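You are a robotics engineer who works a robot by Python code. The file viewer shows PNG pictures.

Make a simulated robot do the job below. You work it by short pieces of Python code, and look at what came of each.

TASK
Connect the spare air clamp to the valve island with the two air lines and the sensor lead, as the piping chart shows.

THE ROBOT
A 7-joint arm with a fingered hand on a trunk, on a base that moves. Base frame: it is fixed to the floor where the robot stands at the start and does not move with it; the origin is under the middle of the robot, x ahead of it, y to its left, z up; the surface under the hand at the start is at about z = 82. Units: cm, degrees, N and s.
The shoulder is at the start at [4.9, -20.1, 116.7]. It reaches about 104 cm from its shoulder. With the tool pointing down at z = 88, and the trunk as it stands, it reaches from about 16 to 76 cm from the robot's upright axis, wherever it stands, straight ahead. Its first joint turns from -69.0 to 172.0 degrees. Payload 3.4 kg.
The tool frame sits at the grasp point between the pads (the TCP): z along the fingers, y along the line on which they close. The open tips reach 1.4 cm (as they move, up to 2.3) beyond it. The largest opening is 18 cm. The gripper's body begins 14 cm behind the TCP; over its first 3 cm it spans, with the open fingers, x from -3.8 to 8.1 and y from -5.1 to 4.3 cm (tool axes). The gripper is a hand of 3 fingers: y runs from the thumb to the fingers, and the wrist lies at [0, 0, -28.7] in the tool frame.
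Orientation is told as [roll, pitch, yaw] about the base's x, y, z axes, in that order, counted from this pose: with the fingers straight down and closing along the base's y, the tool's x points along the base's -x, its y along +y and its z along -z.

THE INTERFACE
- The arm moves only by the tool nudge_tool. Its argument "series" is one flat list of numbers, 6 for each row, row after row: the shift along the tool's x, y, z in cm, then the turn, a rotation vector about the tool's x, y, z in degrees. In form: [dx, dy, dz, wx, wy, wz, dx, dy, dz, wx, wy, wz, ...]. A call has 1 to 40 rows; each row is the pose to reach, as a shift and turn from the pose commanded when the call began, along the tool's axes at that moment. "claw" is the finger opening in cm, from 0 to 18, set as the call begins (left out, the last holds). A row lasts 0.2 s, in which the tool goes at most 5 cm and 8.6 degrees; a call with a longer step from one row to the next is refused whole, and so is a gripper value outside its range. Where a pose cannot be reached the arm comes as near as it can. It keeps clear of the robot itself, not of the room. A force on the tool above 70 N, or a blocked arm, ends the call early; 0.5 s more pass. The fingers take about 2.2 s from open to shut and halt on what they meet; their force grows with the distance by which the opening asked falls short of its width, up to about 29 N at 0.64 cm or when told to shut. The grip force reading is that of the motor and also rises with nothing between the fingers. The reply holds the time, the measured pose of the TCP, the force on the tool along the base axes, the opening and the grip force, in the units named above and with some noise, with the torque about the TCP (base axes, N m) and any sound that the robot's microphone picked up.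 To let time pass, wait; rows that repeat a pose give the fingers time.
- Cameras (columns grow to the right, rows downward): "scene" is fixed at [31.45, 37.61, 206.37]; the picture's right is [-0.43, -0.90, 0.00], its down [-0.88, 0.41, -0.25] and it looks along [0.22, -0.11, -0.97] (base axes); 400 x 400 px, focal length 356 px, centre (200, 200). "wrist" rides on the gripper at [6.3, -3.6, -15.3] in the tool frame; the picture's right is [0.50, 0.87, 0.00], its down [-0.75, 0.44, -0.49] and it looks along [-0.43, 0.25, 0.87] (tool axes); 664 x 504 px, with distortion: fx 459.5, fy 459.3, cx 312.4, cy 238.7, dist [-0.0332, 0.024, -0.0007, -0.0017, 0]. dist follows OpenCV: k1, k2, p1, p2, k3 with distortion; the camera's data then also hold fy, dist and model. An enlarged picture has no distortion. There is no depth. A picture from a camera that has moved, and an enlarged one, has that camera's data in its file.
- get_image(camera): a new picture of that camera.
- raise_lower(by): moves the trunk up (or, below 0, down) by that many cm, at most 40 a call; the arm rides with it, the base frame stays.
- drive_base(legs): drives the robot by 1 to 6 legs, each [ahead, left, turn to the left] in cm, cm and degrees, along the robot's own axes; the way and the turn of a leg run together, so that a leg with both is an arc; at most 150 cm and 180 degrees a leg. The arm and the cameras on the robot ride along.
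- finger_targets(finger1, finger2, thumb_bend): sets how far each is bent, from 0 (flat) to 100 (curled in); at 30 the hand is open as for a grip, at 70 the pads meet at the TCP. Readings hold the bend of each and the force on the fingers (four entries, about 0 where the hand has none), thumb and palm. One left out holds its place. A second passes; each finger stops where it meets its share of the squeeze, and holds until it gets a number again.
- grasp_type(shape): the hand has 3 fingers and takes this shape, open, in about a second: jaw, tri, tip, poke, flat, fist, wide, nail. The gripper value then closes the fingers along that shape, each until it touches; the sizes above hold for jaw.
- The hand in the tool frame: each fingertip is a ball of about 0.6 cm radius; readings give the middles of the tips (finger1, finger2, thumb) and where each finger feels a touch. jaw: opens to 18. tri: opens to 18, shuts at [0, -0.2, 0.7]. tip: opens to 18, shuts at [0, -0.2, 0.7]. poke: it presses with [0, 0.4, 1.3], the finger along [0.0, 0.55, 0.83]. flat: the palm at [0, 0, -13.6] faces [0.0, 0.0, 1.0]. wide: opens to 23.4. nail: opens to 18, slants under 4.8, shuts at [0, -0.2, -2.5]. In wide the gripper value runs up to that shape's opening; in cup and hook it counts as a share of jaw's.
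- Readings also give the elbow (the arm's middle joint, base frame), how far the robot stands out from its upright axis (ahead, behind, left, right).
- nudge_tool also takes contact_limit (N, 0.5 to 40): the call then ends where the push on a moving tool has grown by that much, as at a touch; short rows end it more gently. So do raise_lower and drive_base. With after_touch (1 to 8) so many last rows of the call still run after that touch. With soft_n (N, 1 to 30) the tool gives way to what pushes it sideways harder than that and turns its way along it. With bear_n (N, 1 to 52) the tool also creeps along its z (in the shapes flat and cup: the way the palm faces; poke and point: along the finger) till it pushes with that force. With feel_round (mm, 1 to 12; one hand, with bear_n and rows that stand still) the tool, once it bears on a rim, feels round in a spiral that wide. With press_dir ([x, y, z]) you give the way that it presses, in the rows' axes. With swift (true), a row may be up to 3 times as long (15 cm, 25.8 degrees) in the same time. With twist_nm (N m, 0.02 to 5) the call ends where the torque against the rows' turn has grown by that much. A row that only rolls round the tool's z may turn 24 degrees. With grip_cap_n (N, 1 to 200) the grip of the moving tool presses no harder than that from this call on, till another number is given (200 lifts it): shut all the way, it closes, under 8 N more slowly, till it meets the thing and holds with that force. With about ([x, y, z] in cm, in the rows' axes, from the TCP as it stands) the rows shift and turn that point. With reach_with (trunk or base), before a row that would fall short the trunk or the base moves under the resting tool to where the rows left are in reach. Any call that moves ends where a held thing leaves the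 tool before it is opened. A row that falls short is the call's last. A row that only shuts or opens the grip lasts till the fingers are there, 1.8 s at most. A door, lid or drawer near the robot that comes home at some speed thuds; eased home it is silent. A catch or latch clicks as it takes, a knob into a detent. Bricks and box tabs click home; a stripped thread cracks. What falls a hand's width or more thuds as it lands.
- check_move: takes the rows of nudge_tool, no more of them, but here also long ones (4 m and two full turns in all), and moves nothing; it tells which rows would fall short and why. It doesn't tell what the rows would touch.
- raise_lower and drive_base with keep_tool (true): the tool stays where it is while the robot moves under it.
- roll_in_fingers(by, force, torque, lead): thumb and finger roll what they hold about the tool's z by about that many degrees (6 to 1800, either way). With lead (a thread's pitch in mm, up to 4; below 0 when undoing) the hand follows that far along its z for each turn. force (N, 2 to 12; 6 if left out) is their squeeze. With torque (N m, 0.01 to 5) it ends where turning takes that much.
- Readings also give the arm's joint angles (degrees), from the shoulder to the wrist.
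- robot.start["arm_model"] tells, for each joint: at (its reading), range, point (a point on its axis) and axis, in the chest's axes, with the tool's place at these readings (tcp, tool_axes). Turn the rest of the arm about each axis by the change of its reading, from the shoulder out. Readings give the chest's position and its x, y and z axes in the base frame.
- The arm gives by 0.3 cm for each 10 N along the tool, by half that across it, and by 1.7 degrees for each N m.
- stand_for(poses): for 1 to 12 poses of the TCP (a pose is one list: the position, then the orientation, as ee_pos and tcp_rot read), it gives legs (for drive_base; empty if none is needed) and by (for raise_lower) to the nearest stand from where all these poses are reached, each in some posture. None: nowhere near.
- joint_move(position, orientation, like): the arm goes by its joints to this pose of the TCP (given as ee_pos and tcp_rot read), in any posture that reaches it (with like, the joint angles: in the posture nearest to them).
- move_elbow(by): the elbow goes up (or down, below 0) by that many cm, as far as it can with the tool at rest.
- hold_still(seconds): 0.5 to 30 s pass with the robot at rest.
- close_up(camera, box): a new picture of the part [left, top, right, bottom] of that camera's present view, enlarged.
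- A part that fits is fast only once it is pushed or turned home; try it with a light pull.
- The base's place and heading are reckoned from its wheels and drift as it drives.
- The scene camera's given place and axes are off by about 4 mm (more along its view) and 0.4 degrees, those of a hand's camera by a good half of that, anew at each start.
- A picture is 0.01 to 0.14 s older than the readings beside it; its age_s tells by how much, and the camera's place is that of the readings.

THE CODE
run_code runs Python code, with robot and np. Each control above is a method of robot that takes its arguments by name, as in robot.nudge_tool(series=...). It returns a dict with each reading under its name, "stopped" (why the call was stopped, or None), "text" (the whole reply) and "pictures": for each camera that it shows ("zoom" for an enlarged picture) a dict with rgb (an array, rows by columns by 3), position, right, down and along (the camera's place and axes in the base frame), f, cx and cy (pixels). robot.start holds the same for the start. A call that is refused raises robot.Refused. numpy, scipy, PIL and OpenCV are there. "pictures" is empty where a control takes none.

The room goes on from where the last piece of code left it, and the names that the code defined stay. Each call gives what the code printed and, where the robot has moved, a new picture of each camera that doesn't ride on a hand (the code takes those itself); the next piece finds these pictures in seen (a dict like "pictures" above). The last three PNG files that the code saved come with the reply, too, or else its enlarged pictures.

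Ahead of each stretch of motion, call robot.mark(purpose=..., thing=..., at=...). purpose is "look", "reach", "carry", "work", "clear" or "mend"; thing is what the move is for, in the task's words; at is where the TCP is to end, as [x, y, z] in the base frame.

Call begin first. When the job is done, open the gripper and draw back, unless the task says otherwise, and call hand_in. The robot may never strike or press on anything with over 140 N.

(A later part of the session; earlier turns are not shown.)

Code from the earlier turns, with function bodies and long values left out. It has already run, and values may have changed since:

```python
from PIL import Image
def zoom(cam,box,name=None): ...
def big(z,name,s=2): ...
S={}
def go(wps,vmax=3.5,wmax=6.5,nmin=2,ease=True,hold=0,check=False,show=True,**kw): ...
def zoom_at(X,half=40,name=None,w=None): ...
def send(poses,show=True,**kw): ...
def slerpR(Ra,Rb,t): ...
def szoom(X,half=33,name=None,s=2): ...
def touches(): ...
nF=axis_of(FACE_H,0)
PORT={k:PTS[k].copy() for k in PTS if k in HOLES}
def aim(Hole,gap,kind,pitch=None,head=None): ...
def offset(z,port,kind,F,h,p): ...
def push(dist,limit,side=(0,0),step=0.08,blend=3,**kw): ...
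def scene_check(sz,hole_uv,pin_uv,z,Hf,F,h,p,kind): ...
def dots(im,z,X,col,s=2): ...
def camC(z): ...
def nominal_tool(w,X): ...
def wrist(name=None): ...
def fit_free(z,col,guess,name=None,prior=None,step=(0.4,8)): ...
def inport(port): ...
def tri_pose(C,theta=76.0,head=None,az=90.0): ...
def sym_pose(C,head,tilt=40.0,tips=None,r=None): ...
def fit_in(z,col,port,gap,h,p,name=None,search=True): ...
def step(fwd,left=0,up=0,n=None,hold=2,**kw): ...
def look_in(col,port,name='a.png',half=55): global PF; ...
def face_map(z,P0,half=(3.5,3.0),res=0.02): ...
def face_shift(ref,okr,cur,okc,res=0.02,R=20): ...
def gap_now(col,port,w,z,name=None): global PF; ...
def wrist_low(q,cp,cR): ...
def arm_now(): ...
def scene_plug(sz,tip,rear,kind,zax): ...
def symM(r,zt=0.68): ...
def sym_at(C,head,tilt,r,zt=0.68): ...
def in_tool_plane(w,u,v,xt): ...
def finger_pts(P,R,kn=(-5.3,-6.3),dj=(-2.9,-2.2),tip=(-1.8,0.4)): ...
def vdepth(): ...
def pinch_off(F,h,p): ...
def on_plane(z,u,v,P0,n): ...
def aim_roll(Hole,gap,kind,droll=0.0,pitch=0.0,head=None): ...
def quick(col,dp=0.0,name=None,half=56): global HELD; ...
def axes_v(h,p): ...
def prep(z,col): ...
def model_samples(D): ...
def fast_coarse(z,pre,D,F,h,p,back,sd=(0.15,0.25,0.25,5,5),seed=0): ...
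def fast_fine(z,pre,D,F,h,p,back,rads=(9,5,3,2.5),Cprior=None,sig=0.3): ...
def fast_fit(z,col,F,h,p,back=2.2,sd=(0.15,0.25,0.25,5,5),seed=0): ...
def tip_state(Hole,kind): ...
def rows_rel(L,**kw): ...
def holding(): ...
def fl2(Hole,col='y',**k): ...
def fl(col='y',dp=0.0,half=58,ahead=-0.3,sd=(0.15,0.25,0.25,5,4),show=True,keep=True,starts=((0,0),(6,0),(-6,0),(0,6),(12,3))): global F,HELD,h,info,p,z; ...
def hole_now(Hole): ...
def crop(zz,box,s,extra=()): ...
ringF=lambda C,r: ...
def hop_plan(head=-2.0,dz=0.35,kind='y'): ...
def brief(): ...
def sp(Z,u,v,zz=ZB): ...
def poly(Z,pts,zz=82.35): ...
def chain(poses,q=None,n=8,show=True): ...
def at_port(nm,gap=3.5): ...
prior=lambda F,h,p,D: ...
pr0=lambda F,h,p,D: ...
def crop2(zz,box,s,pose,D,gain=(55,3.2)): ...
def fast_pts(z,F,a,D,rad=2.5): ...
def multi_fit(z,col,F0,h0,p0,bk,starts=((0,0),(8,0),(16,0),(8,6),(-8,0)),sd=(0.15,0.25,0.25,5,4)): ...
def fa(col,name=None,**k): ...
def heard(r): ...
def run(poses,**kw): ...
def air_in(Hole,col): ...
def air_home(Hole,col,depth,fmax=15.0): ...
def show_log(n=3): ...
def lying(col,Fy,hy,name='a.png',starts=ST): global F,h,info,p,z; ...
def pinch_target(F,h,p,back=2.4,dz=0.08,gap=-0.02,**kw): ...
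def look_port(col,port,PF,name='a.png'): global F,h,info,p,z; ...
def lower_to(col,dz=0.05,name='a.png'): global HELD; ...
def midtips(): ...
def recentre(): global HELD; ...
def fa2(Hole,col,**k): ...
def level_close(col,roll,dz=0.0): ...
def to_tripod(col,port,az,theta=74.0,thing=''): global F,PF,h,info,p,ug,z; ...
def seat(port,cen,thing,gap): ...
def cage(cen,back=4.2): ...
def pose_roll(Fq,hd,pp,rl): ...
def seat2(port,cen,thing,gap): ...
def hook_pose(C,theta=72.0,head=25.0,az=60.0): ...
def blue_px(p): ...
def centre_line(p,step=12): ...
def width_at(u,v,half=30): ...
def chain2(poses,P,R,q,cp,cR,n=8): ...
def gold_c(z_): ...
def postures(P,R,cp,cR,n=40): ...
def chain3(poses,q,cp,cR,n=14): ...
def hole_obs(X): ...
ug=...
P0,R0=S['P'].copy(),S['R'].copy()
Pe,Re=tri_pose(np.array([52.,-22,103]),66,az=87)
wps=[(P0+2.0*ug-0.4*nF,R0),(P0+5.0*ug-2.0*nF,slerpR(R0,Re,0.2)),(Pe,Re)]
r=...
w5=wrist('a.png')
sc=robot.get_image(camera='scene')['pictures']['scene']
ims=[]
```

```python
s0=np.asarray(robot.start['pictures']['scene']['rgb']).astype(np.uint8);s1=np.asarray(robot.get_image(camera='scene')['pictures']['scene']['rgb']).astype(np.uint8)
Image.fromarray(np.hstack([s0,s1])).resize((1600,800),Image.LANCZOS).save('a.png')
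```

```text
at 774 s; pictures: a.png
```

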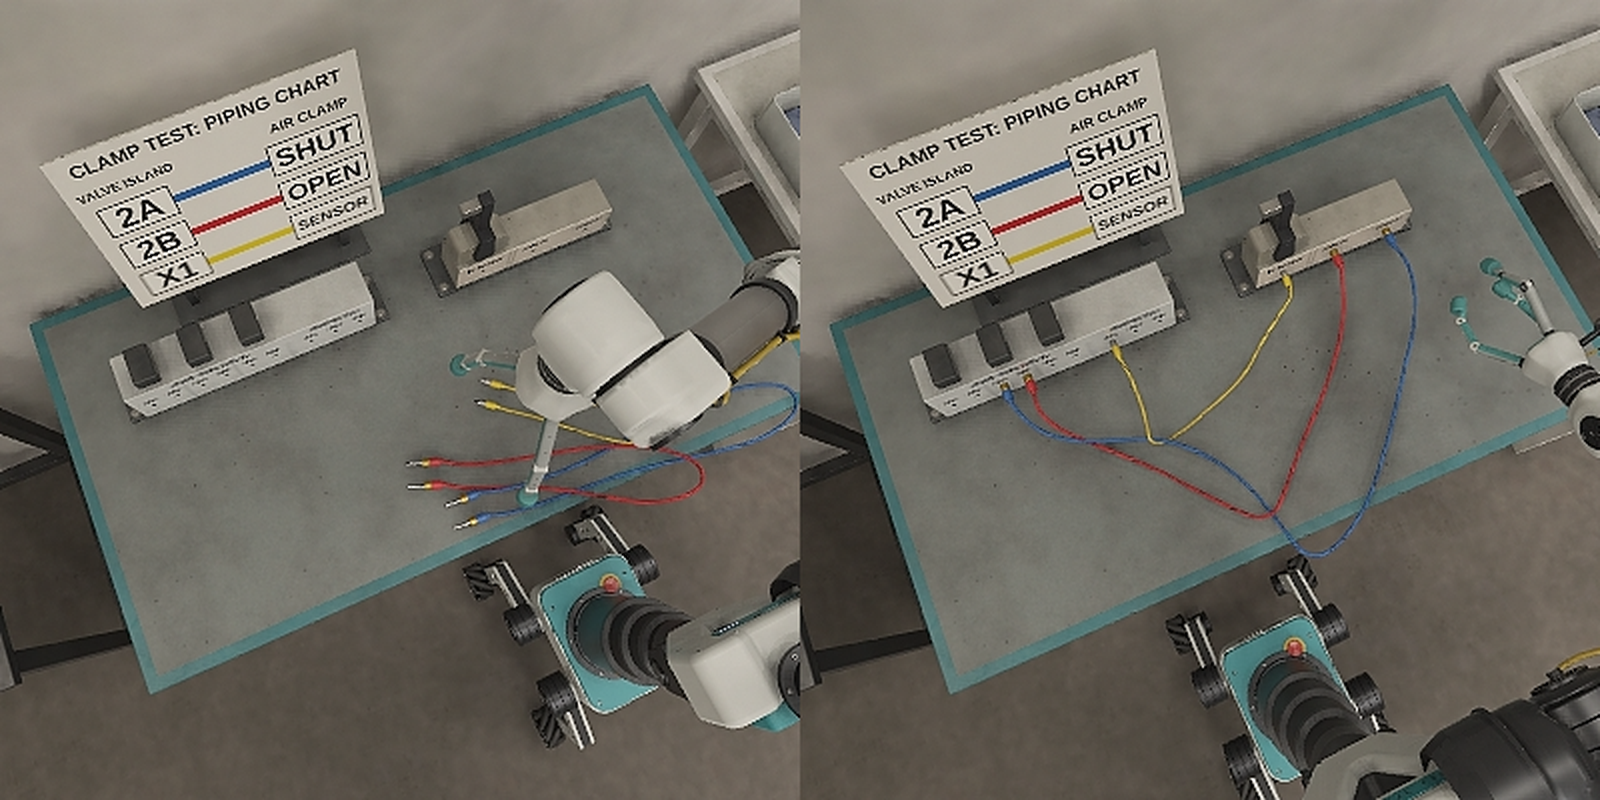

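Request:
hand_in()

```text
Handed in.
```

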